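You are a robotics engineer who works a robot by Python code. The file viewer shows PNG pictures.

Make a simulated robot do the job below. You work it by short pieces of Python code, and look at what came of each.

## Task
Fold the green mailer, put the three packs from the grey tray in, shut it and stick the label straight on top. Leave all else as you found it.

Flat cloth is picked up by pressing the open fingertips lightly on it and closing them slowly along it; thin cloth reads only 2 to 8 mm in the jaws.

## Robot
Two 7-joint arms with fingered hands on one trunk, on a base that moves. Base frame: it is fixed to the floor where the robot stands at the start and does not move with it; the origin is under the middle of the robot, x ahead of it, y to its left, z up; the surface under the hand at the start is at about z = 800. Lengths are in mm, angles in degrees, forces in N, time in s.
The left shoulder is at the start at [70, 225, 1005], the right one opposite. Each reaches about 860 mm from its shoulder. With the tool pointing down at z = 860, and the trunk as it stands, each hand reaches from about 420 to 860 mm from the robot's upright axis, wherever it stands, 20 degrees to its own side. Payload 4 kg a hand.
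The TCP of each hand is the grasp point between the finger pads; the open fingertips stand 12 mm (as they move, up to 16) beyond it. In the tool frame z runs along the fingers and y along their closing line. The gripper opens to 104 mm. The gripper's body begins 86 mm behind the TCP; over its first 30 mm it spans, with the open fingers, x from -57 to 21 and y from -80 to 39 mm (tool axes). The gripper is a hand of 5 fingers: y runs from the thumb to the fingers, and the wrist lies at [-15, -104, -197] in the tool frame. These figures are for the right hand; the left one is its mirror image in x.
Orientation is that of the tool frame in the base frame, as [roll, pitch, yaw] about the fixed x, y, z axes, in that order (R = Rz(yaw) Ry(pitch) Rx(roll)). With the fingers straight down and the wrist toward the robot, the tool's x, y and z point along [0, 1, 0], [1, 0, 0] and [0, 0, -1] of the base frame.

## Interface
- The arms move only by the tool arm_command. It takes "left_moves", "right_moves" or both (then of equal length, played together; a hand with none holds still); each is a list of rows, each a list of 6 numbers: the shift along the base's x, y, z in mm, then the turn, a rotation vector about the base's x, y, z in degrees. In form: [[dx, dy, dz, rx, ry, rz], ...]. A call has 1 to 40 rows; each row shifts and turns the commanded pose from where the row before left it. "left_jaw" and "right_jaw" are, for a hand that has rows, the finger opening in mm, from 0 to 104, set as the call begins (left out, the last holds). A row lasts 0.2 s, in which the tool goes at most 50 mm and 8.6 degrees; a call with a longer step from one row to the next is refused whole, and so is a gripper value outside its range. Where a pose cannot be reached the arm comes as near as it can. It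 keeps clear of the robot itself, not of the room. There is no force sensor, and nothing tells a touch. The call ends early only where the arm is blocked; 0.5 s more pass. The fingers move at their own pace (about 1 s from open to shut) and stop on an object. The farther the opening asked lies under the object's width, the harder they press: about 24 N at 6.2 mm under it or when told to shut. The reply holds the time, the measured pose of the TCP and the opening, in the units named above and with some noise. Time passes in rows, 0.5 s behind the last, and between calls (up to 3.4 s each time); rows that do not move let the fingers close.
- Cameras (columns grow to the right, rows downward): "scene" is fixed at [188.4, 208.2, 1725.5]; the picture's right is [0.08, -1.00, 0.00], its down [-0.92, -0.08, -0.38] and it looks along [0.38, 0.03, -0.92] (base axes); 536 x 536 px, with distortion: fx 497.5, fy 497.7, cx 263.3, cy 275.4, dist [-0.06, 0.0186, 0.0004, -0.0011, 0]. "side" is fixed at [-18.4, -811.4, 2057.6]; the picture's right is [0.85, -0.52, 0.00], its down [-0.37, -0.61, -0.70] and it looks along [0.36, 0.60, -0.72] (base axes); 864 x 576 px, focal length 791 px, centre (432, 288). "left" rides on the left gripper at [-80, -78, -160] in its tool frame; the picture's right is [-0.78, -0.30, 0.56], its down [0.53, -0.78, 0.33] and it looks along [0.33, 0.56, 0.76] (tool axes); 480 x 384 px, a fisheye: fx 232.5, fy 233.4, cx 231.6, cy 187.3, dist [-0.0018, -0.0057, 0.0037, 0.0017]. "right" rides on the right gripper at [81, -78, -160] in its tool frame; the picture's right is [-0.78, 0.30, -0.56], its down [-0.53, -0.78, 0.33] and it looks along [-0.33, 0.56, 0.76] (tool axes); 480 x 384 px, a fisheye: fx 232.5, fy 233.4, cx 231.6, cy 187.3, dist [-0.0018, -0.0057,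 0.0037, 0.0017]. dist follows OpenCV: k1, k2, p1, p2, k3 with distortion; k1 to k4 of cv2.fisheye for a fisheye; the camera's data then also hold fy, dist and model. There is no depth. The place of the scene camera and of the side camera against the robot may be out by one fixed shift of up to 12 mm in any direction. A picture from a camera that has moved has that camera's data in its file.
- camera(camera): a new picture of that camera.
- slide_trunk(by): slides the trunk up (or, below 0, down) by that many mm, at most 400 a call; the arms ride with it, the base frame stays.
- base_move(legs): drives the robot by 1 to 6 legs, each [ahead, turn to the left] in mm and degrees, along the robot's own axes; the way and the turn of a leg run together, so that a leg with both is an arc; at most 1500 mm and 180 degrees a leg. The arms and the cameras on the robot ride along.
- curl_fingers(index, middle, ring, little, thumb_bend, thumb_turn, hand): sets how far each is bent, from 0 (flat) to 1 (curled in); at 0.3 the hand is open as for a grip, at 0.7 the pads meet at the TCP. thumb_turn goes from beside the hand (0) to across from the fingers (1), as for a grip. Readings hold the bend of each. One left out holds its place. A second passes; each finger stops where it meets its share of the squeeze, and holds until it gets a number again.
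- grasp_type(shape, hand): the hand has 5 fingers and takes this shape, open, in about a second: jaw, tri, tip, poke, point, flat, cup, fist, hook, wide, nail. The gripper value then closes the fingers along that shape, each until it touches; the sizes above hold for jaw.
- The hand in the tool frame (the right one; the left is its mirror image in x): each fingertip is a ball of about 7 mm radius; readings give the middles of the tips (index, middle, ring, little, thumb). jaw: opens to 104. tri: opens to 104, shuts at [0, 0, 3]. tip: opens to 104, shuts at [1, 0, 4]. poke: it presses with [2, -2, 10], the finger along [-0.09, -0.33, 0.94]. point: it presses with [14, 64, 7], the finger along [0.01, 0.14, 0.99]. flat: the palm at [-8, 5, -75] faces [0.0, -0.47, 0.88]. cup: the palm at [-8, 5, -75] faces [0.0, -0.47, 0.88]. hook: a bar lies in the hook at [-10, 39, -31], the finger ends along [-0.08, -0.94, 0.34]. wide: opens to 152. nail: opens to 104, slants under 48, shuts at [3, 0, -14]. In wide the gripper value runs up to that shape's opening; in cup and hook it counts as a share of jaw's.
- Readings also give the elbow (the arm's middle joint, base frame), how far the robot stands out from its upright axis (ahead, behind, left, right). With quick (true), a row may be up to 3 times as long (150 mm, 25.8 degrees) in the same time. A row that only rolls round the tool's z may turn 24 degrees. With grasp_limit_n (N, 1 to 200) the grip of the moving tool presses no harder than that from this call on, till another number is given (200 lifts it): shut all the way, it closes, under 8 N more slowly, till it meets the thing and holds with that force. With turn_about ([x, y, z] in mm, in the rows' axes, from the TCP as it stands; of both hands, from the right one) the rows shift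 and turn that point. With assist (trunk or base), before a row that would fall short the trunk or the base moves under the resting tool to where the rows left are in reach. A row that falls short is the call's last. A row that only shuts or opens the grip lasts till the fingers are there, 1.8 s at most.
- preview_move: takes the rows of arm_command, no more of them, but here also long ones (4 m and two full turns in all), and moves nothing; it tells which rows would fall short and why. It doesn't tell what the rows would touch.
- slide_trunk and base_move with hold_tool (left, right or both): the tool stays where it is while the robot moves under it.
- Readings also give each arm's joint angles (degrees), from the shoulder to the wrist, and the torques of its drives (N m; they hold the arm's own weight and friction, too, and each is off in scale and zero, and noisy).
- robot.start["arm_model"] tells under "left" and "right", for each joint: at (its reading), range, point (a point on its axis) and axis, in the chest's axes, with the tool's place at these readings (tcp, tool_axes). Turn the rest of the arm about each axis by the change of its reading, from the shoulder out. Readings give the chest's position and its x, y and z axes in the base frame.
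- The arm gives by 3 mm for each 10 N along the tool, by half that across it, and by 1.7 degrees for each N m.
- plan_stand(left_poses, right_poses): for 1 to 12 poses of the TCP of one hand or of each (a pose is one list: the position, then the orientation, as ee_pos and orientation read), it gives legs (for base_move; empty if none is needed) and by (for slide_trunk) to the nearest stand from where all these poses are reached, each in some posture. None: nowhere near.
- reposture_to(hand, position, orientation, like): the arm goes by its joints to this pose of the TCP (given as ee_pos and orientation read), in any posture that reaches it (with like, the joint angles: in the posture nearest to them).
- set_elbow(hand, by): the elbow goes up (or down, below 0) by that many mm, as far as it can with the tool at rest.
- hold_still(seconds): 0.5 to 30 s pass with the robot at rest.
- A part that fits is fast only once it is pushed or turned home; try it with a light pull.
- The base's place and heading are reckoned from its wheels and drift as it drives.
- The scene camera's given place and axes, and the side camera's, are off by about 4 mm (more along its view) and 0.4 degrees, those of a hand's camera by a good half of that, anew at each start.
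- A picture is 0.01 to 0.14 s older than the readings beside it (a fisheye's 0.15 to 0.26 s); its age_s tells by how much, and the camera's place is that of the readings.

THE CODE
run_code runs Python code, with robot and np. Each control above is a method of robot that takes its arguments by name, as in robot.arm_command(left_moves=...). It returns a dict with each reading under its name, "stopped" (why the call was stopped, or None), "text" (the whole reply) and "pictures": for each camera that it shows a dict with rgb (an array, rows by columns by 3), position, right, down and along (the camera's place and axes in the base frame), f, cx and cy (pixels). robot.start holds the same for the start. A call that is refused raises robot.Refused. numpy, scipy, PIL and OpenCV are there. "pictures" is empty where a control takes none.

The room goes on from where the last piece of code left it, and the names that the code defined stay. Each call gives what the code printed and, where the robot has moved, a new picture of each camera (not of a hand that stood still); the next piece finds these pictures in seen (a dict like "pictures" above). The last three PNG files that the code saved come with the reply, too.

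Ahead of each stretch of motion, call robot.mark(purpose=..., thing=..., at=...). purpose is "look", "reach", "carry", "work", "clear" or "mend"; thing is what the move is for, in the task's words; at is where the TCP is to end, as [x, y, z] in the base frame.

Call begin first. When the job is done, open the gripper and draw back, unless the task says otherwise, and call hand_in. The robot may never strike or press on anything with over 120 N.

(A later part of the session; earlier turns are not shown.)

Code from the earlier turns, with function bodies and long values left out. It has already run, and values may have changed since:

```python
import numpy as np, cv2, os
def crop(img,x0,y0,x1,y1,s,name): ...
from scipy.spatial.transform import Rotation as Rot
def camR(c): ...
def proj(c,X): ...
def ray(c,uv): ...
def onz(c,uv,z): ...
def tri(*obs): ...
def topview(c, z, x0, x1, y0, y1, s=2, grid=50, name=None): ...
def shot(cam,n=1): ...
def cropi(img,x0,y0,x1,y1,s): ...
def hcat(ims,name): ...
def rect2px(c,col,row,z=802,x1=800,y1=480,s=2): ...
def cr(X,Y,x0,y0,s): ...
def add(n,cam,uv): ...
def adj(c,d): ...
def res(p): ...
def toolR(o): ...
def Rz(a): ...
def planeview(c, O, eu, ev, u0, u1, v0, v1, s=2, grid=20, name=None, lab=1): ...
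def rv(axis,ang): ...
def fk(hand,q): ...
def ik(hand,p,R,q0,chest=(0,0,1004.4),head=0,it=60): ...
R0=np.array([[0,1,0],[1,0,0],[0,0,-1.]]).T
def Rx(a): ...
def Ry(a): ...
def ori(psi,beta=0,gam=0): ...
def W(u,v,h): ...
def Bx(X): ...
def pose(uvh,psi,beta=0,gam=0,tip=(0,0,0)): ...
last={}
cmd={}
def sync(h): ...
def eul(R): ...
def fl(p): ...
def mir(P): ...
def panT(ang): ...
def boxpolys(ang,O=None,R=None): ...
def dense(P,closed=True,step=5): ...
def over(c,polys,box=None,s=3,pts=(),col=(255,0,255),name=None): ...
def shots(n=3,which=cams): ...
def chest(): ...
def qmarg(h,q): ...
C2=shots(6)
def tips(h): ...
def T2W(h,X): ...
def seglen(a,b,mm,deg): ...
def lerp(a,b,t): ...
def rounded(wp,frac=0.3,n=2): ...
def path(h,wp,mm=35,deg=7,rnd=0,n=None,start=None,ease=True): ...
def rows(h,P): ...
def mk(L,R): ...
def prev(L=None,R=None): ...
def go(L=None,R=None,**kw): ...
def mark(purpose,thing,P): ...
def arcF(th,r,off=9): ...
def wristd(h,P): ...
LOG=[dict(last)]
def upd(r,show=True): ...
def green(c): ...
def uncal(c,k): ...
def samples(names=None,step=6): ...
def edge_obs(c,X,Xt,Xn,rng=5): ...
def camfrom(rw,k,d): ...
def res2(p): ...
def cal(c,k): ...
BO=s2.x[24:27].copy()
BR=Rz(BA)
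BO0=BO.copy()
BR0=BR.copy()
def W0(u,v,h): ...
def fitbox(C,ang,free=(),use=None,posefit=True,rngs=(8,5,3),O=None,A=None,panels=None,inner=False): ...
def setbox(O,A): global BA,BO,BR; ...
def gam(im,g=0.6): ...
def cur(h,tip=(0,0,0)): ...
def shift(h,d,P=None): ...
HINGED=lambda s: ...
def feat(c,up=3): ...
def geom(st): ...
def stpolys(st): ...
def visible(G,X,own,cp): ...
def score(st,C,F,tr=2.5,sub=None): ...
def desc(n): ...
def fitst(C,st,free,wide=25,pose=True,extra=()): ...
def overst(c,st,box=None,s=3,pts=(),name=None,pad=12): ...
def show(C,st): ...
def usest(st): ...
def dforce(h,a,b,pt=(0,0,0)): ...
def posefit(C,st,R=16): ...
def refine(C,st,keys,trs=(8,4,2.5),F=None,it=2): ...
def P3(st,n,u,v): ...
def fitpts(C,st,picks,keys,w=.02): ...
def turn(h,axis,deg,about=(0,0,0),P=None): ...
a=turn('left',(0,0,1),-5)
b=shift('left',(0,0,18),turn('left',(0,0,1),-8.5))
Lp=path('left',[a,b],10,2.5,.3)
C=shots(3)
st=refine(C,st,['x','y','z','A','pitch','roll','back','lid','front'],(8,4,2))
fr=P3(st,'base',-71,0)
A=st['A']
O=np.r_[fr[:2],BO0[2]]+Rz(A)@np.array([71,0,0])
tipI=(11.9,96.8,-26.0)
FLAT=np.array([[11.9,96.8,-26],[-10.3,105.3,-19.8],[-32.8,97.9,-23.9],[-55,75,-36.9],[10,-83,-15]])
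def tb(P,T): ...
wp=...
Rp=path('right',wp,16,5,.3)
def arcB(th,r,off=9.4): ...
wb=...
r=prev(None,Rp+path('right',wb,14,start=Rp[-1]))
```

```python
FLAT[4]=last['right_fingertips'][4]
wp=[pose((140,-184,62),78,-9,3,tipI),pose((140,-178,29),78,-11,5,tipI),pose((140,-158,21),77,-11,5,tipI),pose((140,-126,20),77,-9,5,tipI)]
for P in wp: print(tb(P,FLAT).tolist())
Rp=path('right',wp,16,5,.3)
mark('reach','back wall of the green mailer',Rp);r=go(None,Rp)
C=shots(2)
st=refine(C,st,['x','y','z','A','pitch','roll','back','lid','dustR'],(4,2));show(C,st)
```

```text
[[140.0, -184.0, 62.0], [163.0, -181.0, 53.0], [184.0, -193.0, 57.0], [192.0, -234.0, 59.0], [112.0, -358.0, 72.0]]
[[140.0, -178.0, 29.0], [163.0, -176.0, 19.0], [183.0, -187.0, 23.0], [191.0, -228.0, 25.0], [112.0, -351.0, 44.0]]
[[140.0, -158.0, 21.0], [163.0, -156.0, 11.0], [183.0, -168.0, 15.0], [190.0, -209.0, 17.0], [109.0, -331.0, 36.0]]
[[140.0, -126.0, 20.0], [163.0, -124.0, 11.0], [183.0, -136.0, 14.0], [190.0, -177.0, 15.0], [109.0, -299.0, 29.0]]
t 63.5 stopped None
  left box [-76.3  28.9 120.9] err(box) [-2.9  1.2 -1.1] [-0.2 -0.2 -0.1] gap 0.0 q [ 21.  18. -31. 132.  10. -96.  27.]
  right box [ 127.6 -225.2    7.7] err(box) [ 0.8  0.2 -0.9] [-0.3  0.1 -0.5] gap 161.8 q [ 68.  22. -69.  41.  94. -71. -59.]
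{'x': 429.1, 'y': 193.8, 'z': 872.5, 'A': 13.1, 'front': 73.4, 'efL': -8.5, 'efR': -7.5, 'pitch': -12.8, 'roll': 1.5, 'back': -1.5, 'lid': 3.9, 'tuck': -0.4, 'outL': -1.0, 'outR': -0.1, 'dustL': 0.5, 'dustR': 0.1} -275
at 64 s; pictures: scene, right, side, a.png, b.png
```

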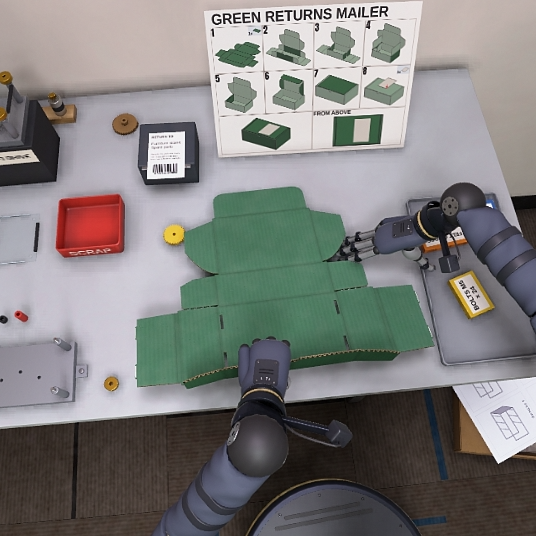

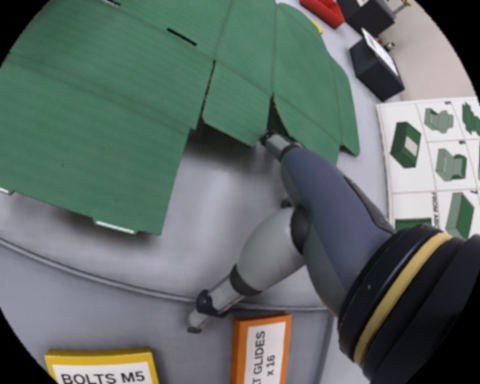

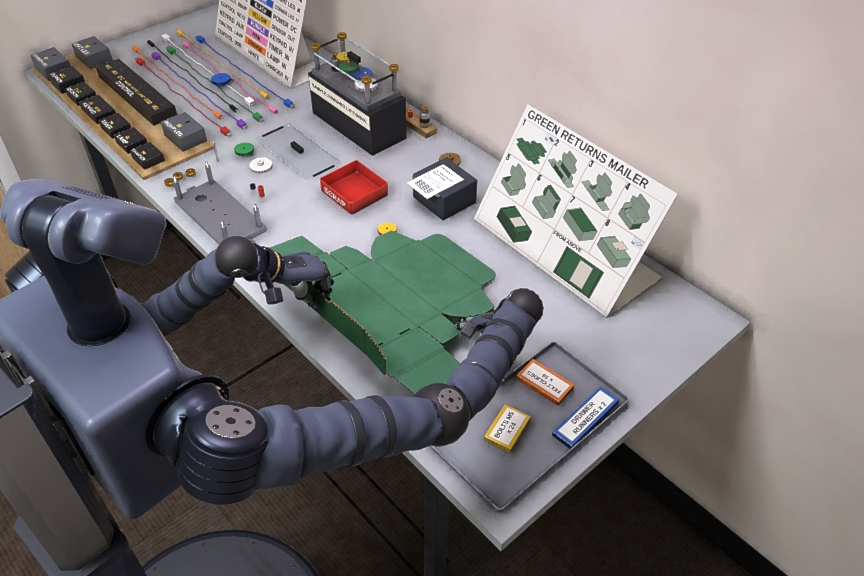

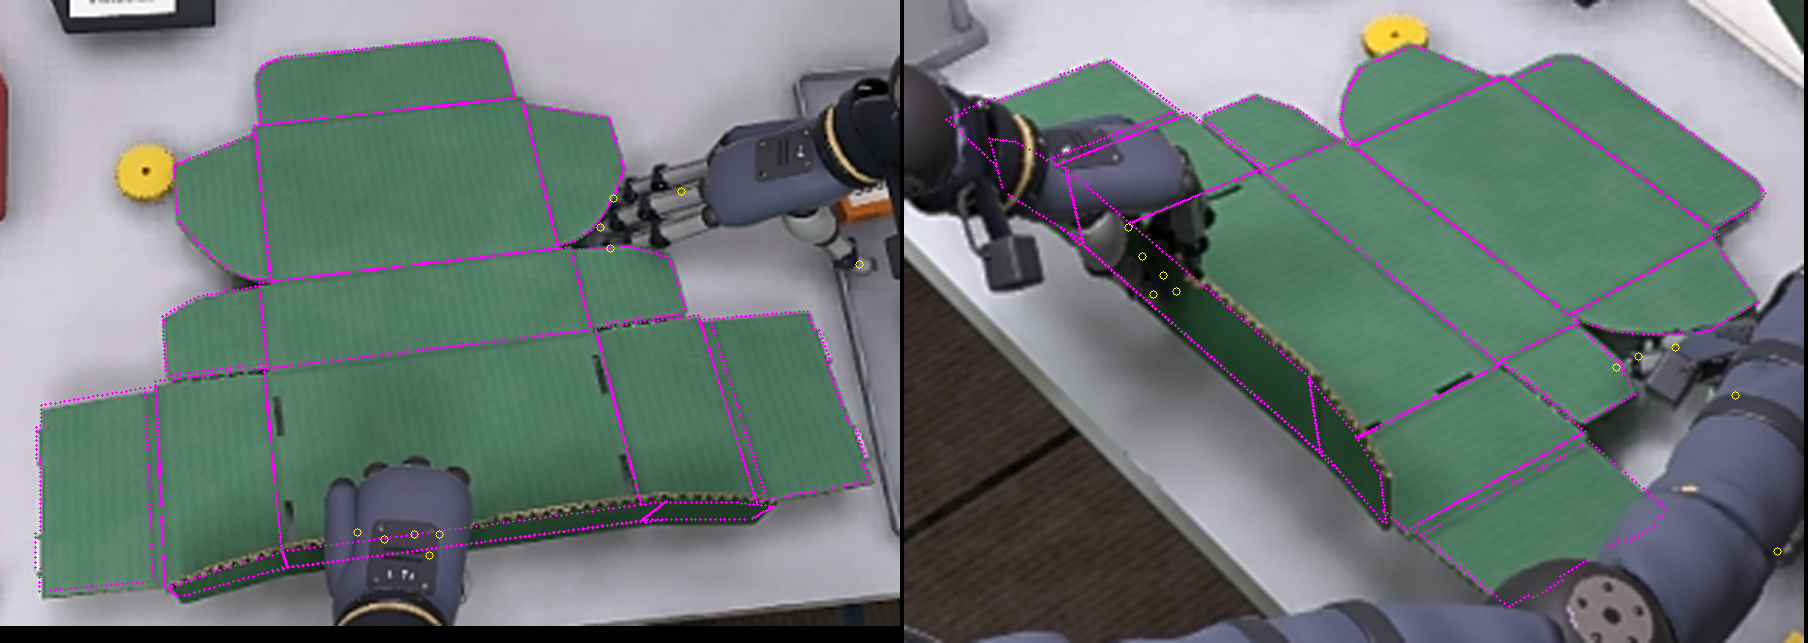

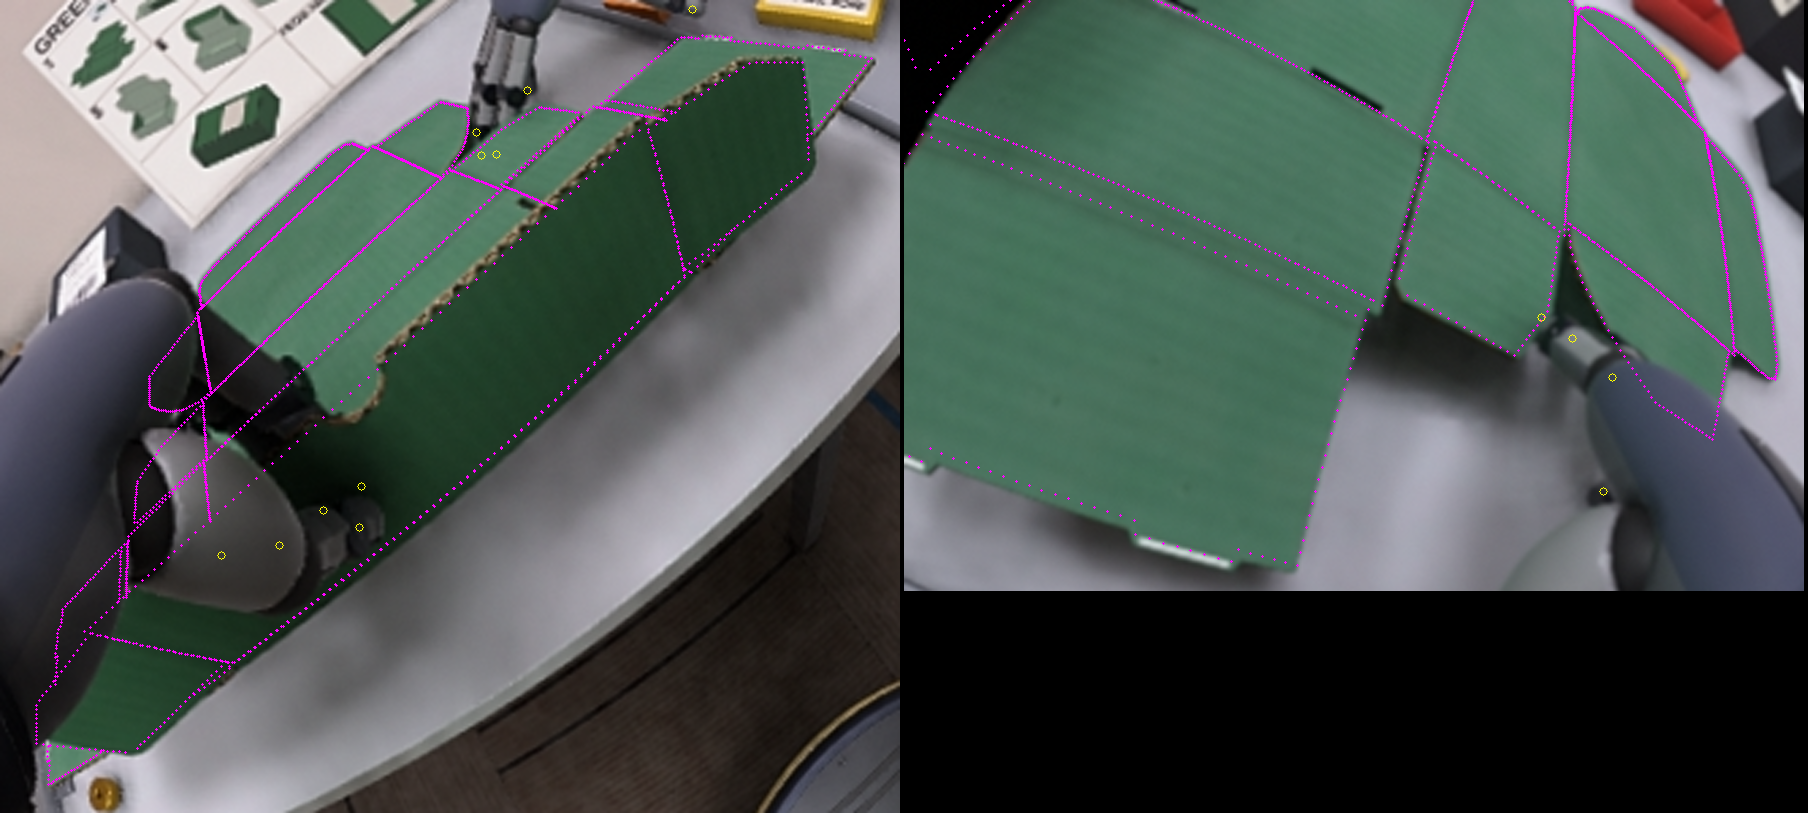

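```python
g,e=tri((C['scene'],(174.3,233.9)),(C['side'],(387.0,228.3)));print('gear',Bx(g),e)
for n,u,v in [('dustL',252,162),('dustL',225,162),('dustL',203,162),('dustR',168,-140),('dustR',184,-151),('dustR',203,-162),('ebR',136,-151)]: print(n,u,v,Bx(P3(st,n,u,v)))
print([Bx(t) for t in tips('right')])
a=shift('left',(3,-2,14),turn('left',(0,1,0),3,P=turn('left',(0,0,1),-1.5)))
b=shift('left',(14,-4,50),turn('left',(0,1,0),10,P=turn('left',(0,0,1),-2.5)))
Lp=path('left',[a,b],14,3)
Rp=path('right',[shift('right',(0,-7,-2))],5,n=2);Rp+=[Rp[-1]]*(len(Lp)-2)
r=prev(Lp,Rp);print(wristd('left',Lp))
```

```text
gear [239.26 201.76  15.4 ] [array([ 0. , -0.2]), array([-0.2,  0.1])]
dustL 252 162 [238.89 181.38  21.51]
dustL 225 162 [212.26 180.28  26.41]
dustL 203 162 [190.57 179.39  30.4 ]
dustR 168 -140 [ 167.01 -124.78   28.6 ]
dustR 184 -151 [ 183.2  -135.16   25.44]
dustR 203 -162 [ 202.34 -145.42   21.74]
ebR 136 -151 [ 135.92 -137.11   34.4 ]
[array([ 143.37, -126.8 ,   17.02]), array([ 164.3 , -123.99,    9.11]), array([ 184.82, -136.08,   12.39]), array([ 186.51, -187.37,    9.86]), array([ 108.72, -298.65,   28.95])]
PREVIEW: every row is in reach
left fingertips at the last pose, as now bent (base frame): [[374.0, 192.0, 970.0], [373.0, 207.0, 970.0], [370.0, 224.0, 974.0], [372.0, 241.0, 984.0], [362.0, 197.0, 972.0]]
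right fingertips at the last pose, as now bent (base frame): [[597.0, 81.0, 819.0], [617.0, 88.0, 810.0], [639.0, 79.0, 814.0], [651.0, 29.0, 812.0], [596.0, -96.0, 829.0]]
[302. 310. 319. 330. 336.]
at 64 s; pictures: scene, side
```

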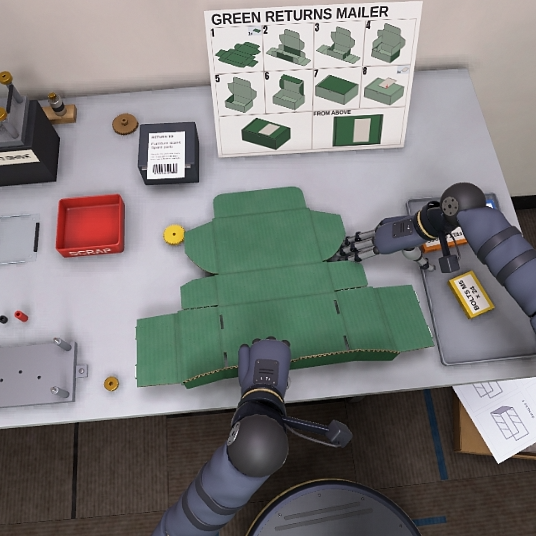

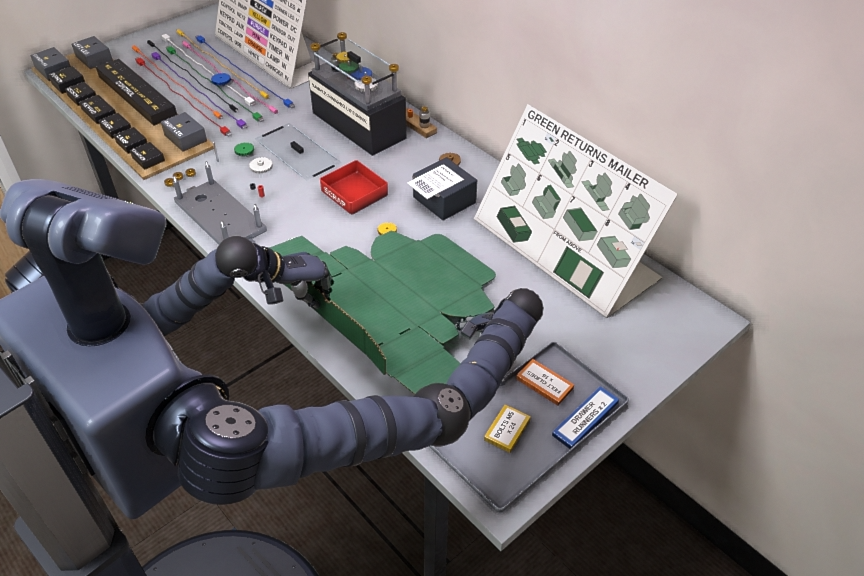

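```python
a=shift('left',(5,-1,22),turn('left',(0,1,0),4,P=turn('left',(0,0,1),-0.5)))
b=shift('left',(14,-4,56),turn('left',(0,1,0),10,P=turn('left',(0,0,1),-2.5)))
Lp=path('left',[a,b],14,3);Rp=[shift('right',(0,0,-2))]
mark('work','lift the green mailer by its front wall',Lp);r=go(Lp,Rp)
C=shots(2)
st={**st,'x':st['x']+10,'y':st['y']-12,'z':st['z']+46,'A':9,'pitch':-20.5,'front':75,'roll':0}
st=refine(C,st,['x','y','z','A','pitch','roll','back','lid','front'],(8,4,2));show(C,st)
for n,u,v in [('base',-71,0),('dustR',168,-140),('dustR',184,-151),('dustR',203,-162),('ebR',136,-151),('back',142,-109)]: print(n,u,v,Bx(P3(st,n,u,v)))
print([Bx(t) for t in tips('right')])
```

```text
t 65.2 stopped None
  left box [-61.6  24.5 176.8] err(box) [-2.2  0.8 -1.2] [ 0.2 -0.2 -0. ] gap 0.0 q [  37.   14.  -28.  125.   25. -112.   28.]
  right box [ 125.5 -225.4    6.7] err(box) [-1.4  0.   0.1] [-0.2  0.   0.2] gap 162.3 q [ 67.  22. -69.  41.  94. -71. -60.]
{'x': 434.4, 'y': 186.1, 'z': 916.8, 'A': 12.4, 'front': 78.6, 'efL': -8.5, 'efR': -7.5, 'pitch': -20.1, 'roll': 2.2, 'back': -0.9, 'lid': 3.0, 'tuck': -0.4, 'outL': -1.0, 'outR': -0.1, 'dustL': 0.5, 'dustR': 0.1} -314
base -71 0 [-65.23  -2.08 138.87]
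dustR 168 -140 [ 162.34 -135.32   51.1 ]
dustR 184 -151 [ 177.8  -145.89   45.73]
dustR 203 -162 [ 196.13 -156.37   39.43]
ebR 136 -151 [ 132.1  -147.27   60.85]
back 142 -109 [ 136.95 -104.98   60.24]
[array([ 138.7 , -125.56,   17.96]), array([ 160.92, -123.77,    8.5 ]), array([ 181.57, -135.62,   11.79]), array([ 183.94, -185.76,    9.06]), array([ 107.37, -299.14,   27.69])]
at 65 s; pictures: scene, left, side, a.png, b.png
```

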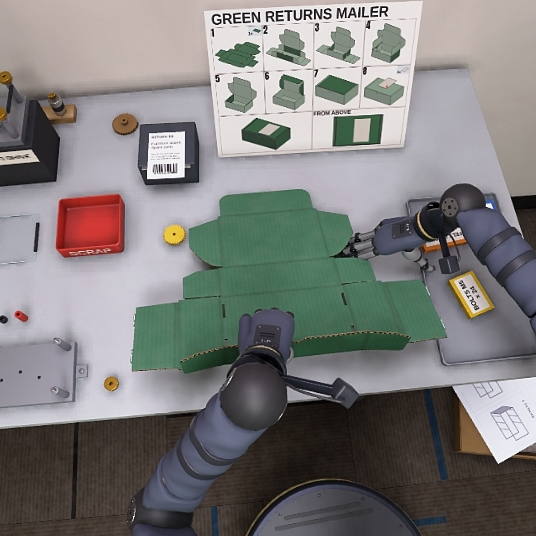

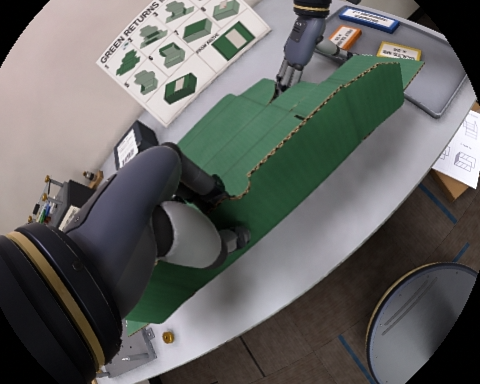

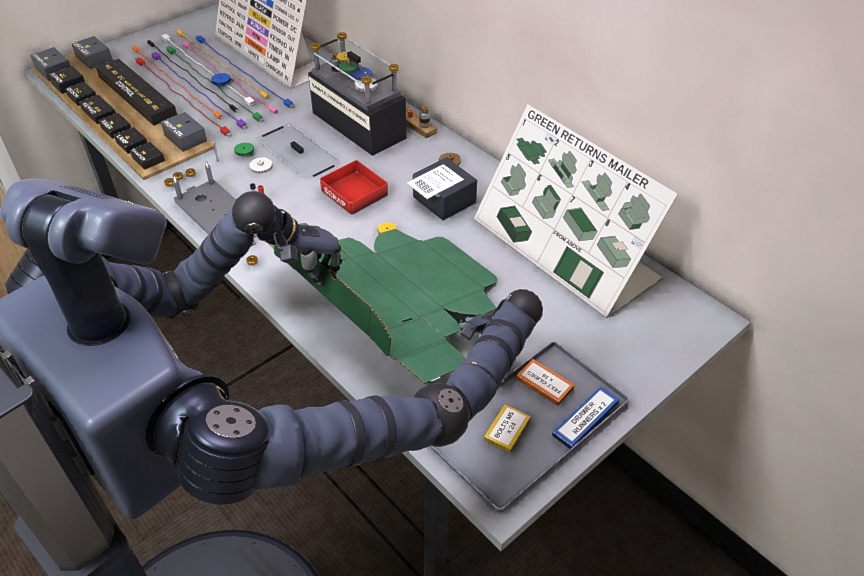

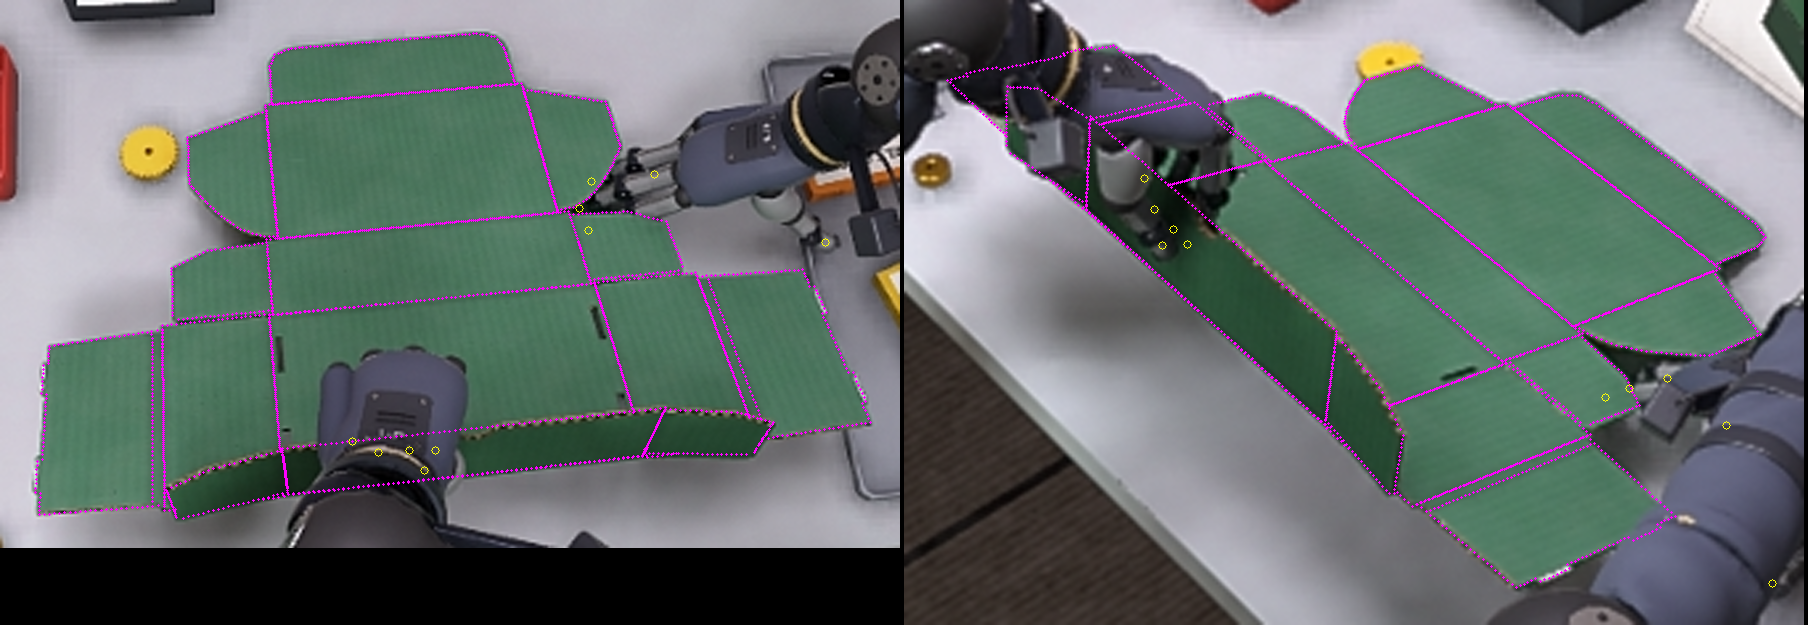

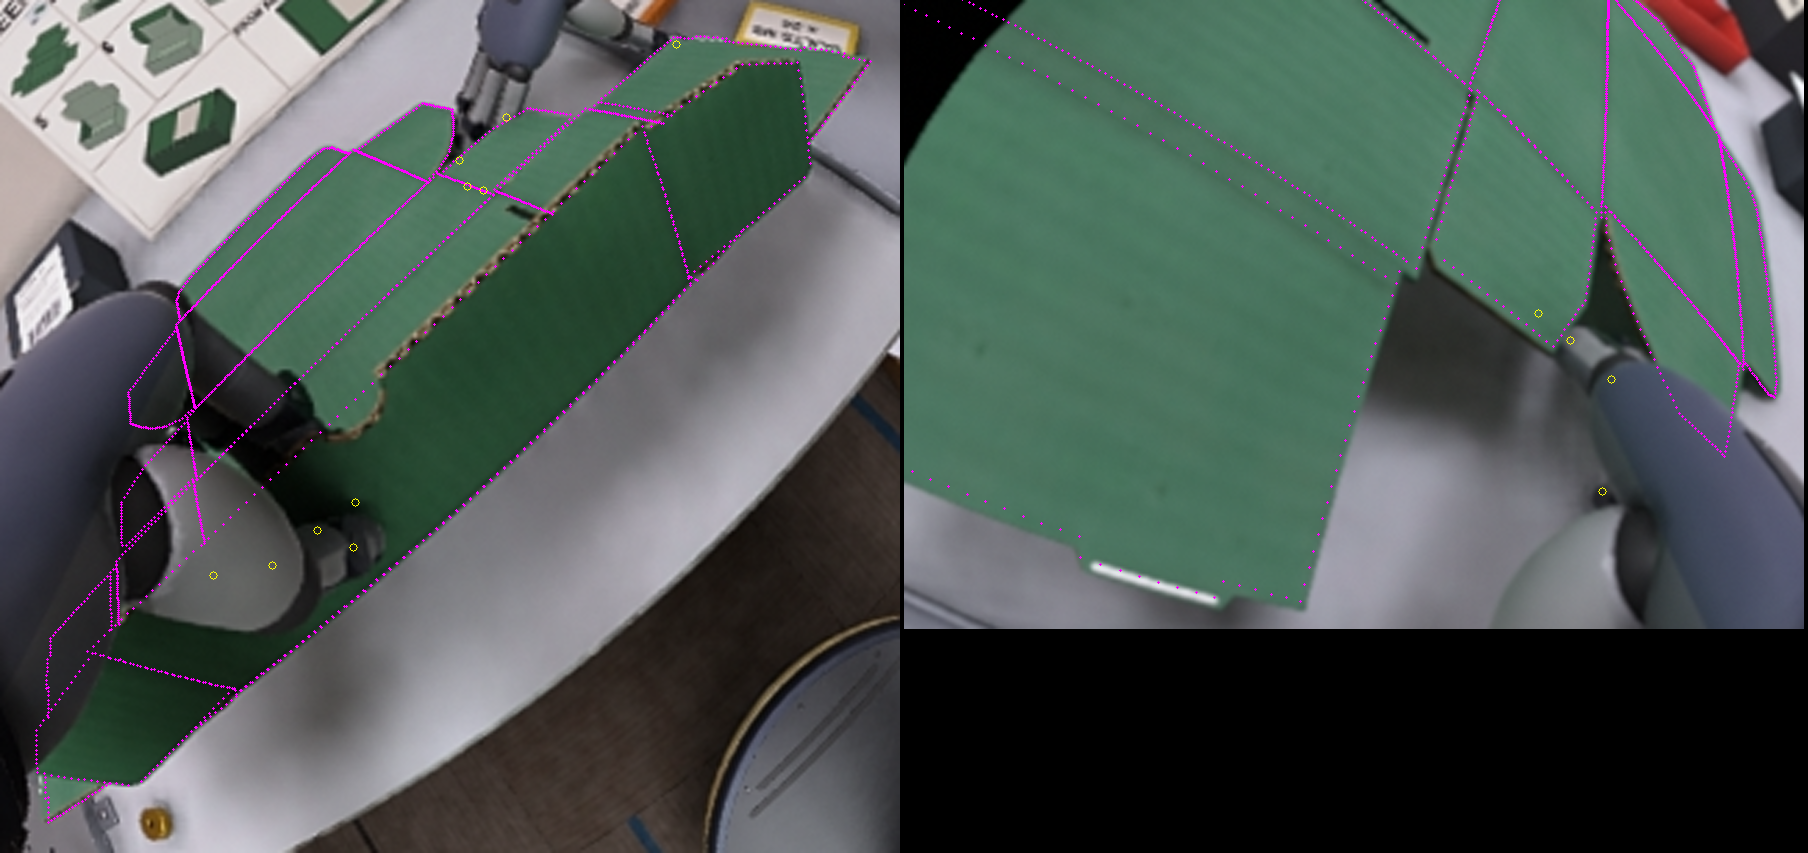

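```python
def angs(h):
    R=BR.T@cmd[h][1];M=R@R0.T;a=Rot.from_matrix(M).as_euler('ZYX',degrees=True);return np.round([a[0],-a[1],a[2]],1)
print(cur('left'),angs('left'))
ps=angs('left')[0];v=cur('left')[1]
Lp=path('left',[pose((-73,v,143),ps,3),pose((-82,v-1,107),ps,6),pose((-85,v-2,78),ps,8),pose((-83.5,v-3,37),ps,9)],24,4)
mark('carry','green mailer, front edge back on the table',Lp);r=go(Lp)
C=shots(2)
st={**st,'x':BO[0]-8,'y':BO[1]-5,'z':BO[2]+10,'A':11,'pitch':8,'front':85,'roll':0,'back':2,'lid':-2}
st=refine(C,st,['x','y','z','A','pitch','roll','back','lid','front','dustR'],(10,5,2));show(C,st)
for n,u,v in [('base',-71,0),('dustR',168,-140),('dustR',184,-151),('dustR',203,-162),('ebR',136,-151),('back',142,-109)]: print(n,u,v,Bx(P3(st,n,u,v)))
print([Bx(t) for t in tips('right')])
```

```text
[-59.41  23.74 178.  ] [-12.1  -0.8  -2.1]
t 67.2 stopped None
  left box [-84.1  21.   36.2] err(box) [-0.6  0.3 -0.8] [ 0.4 -0.1 -0.3] gap 0.0 q [ 12.  24. -37. 126.   6. -78.  30.]
  right box [ 125.6 -225.7    6.5] err(box) [-1.3 -0.3 -0.1] [-0.1  0.1 -0.1] gap 162.2 q [ 67.  22. -69.  41.  94. -71. -60.]
{'x': 425.1, 'y': 181.0, 'z': 812.7, 'A': 12.6, 'front': 93.3, 'efL': -8.5, 'efR': -7.5, 'pitch': 8.2, 'roll': -0.7, 'back': 1.8, 'lid': -0.4, 'tuck': -0.4, 'outL': -1.0, 'outR': -0.1, 'dustL': 0.5, 'dustR': 1.0} -380
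base -71 0 [-78.87  -5.7    0.05]
dustR 168 -140 [ 162.38 -137.93   39.48]
dustR 184 -151 [ 178.53 -148.41   42.46]
dustR 203 -162 [ 197.65 -158.79   45.94]
ebR 136 -151 [ 131.22 -150.07   33.54]
back 142 -109 [ 135.77 -107.74   34.09]
[array([ 139.49, -126.11,   17.07]), array([ 161.59, -124.29,    8.29]), array([ 182.56, -137.54,   11.16]), array([ 184.29, -186.4 ,    8.78]), array([ 107.16, -299.38,   27.49])]
at 67 s; pictures: scene, left, side, a.png, b.png
```

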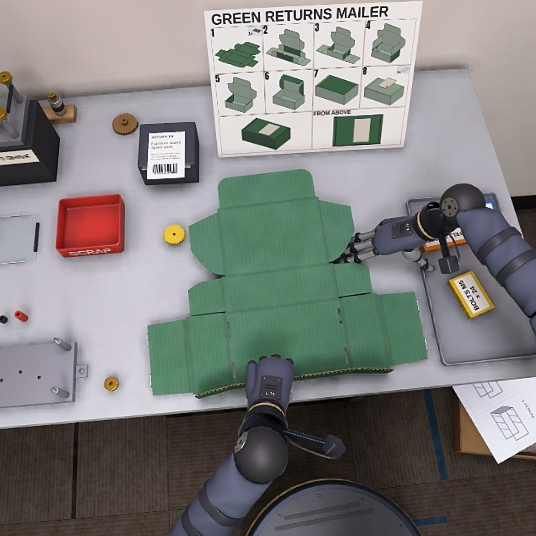

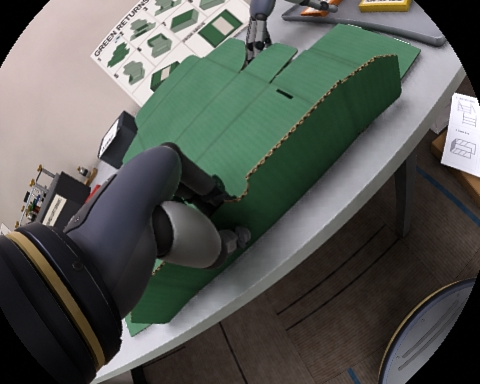

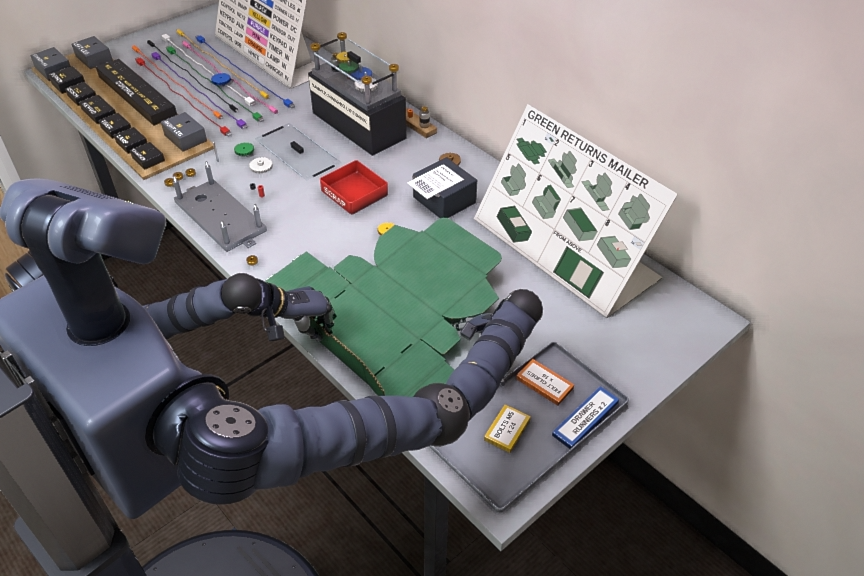

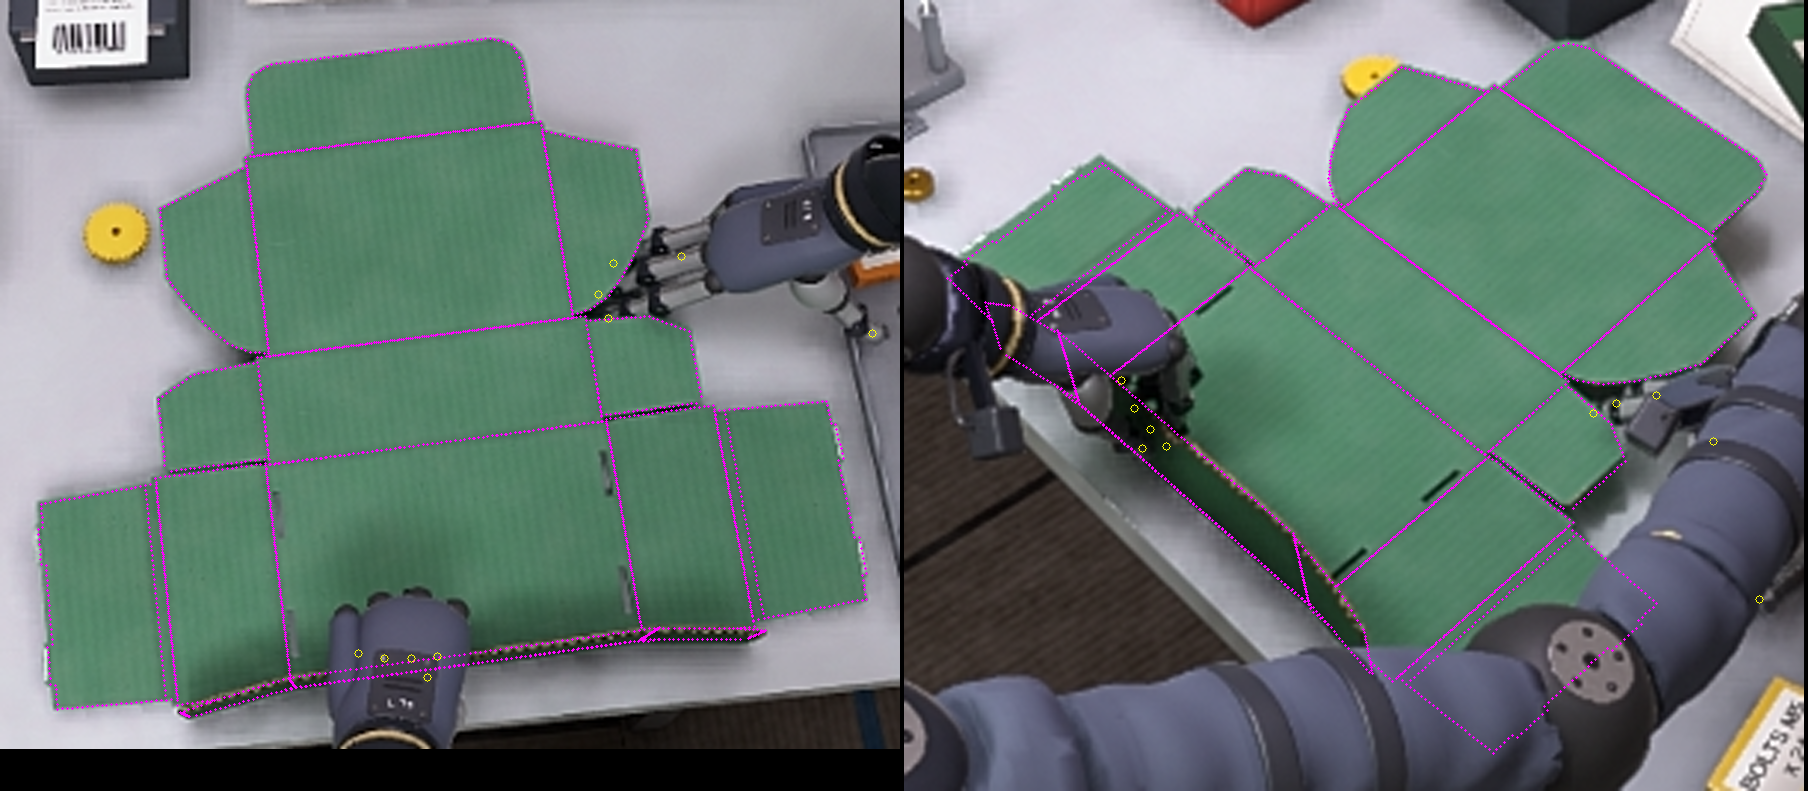

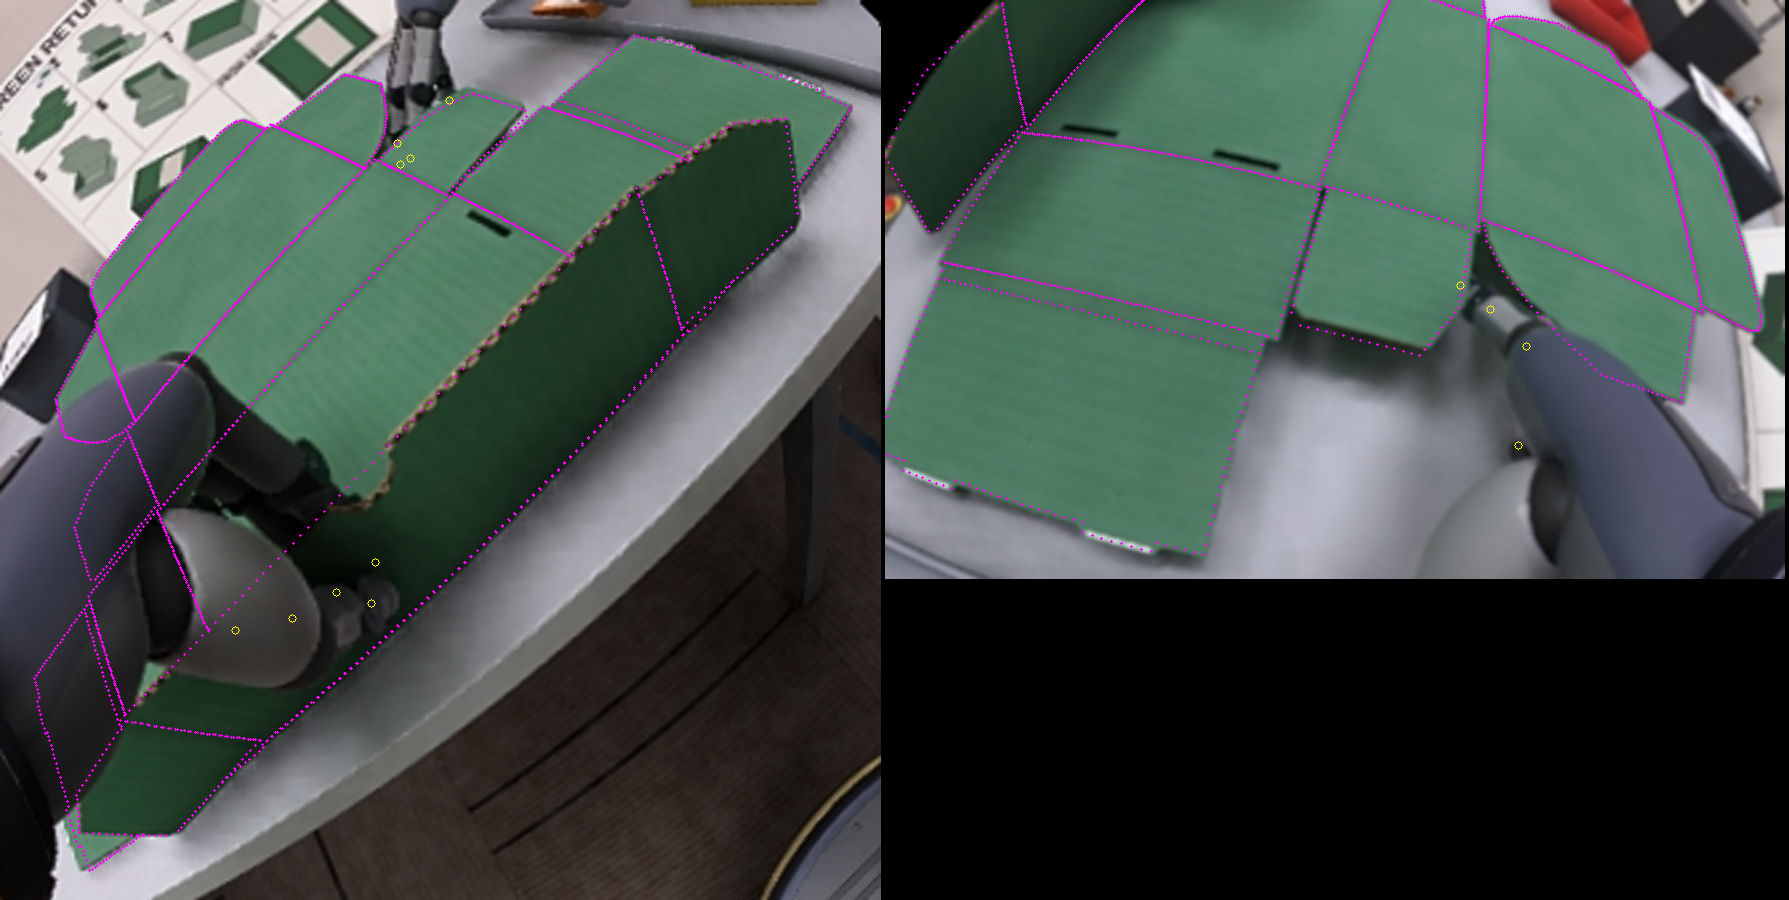

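```python
fr=P3(st,'base',-71,0);A=st['A'];setbox(np.r_[fr[:2],BO0[2]]+Rz(A)@np.array([71,0,0]),A);print(cur('left'),angs('left'))
P1=path('left',[pose((-74,22,27),-8,8)],5,2,n=4)
P2=path('left',[pose((-71,18,8),-5,8),pose((-70,18,-11),-5,8)],9,3,start=P1[-1])
mark('work','hold down the base of the green mailer',P2);r=go(P1+P2,left_jaw=104)
print(last['left_fingertips'],dforce('left',LOG[-2],LOG[-1],(5,59,11)))
C=shots(2)
st={**st,'x':BO[0]+2,'y':BO[1],'z':BO[2],'pitch':0,'roll':0,'front':81,'back':19,'lid':0,'dustR':5}
st=fitst(C,st,['back','lid','dustR','ebR','front'],wide=12);ST=st;usest(st);show(C,st)
print([Bx(t) for t in tips('right')],[Bx(t) for t in tips('left')])
```

```text
[-74.72  26.58  37.  ] [-14.1   9.   -0. ]
t 69.7 stopped None
  left box [-73.2  17.2  -0.6] err(box) [-3.2 -0.8 10.4] [-0.3 -2.4  0.1] gap 105.5 q [  8.  19. -40. 121.  -8. -75.  38.]
  right box [ 126.2 -227.     7.1] err(box) [-0.9 -0.3  0.5] [-0.2 -0.1 -0. ] gap 162.4 q [ 67.  22. -69.  41.  94. -71. -60.]
[[-6.3, 58.4, 2.8], [10.9, 59.7, 3.0], [26.7, 60.1, 0.2], [42.8, 55.8, -17.6], [0.1, -60.6, 2.0]] (array([  5.2,  -1.5, -17.5]), array([-5.85,  0.33, -2.78, -7.69,  1.28, -2.16,  0.05]))
{'x': 420.2, 'y': 196.3, 'z': 802.4, 'A': 15.1, 'front': 82.5, 'efL': -8.5, 'efR': -7.5, 'pitch': 0.0, 'roll': 0.0, 'back': 7.5, 'lid': -11.0, 'tuck': -0.4, 'outL': -1.0, 'outR': -0.1, 'dustL': 0.5, 'dustR': -4.0, 'ebR': -5.0} start-frame [-15.8  36.7   0. ]
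[array([ 138.17, -148.89,   17.86]), array([ 160.99, -150.07,    8.92]), array([ 180.86, -164.89,   11.88]), array([ 178.85, -213.73,    9.54]), array([  93.23, -320.45,   28.09])] [array([-14.47,  -9.42,   7.18]), array([-10.94,   7.46,   7.19]), array([-9.01, 23.15,  9.99]), array([-14.3 ,  40.11,  26.69]), array([-129.85,   12.04,  -13.52])]
at 70 s; pictures: scene, left, side, a.png, b.png
```

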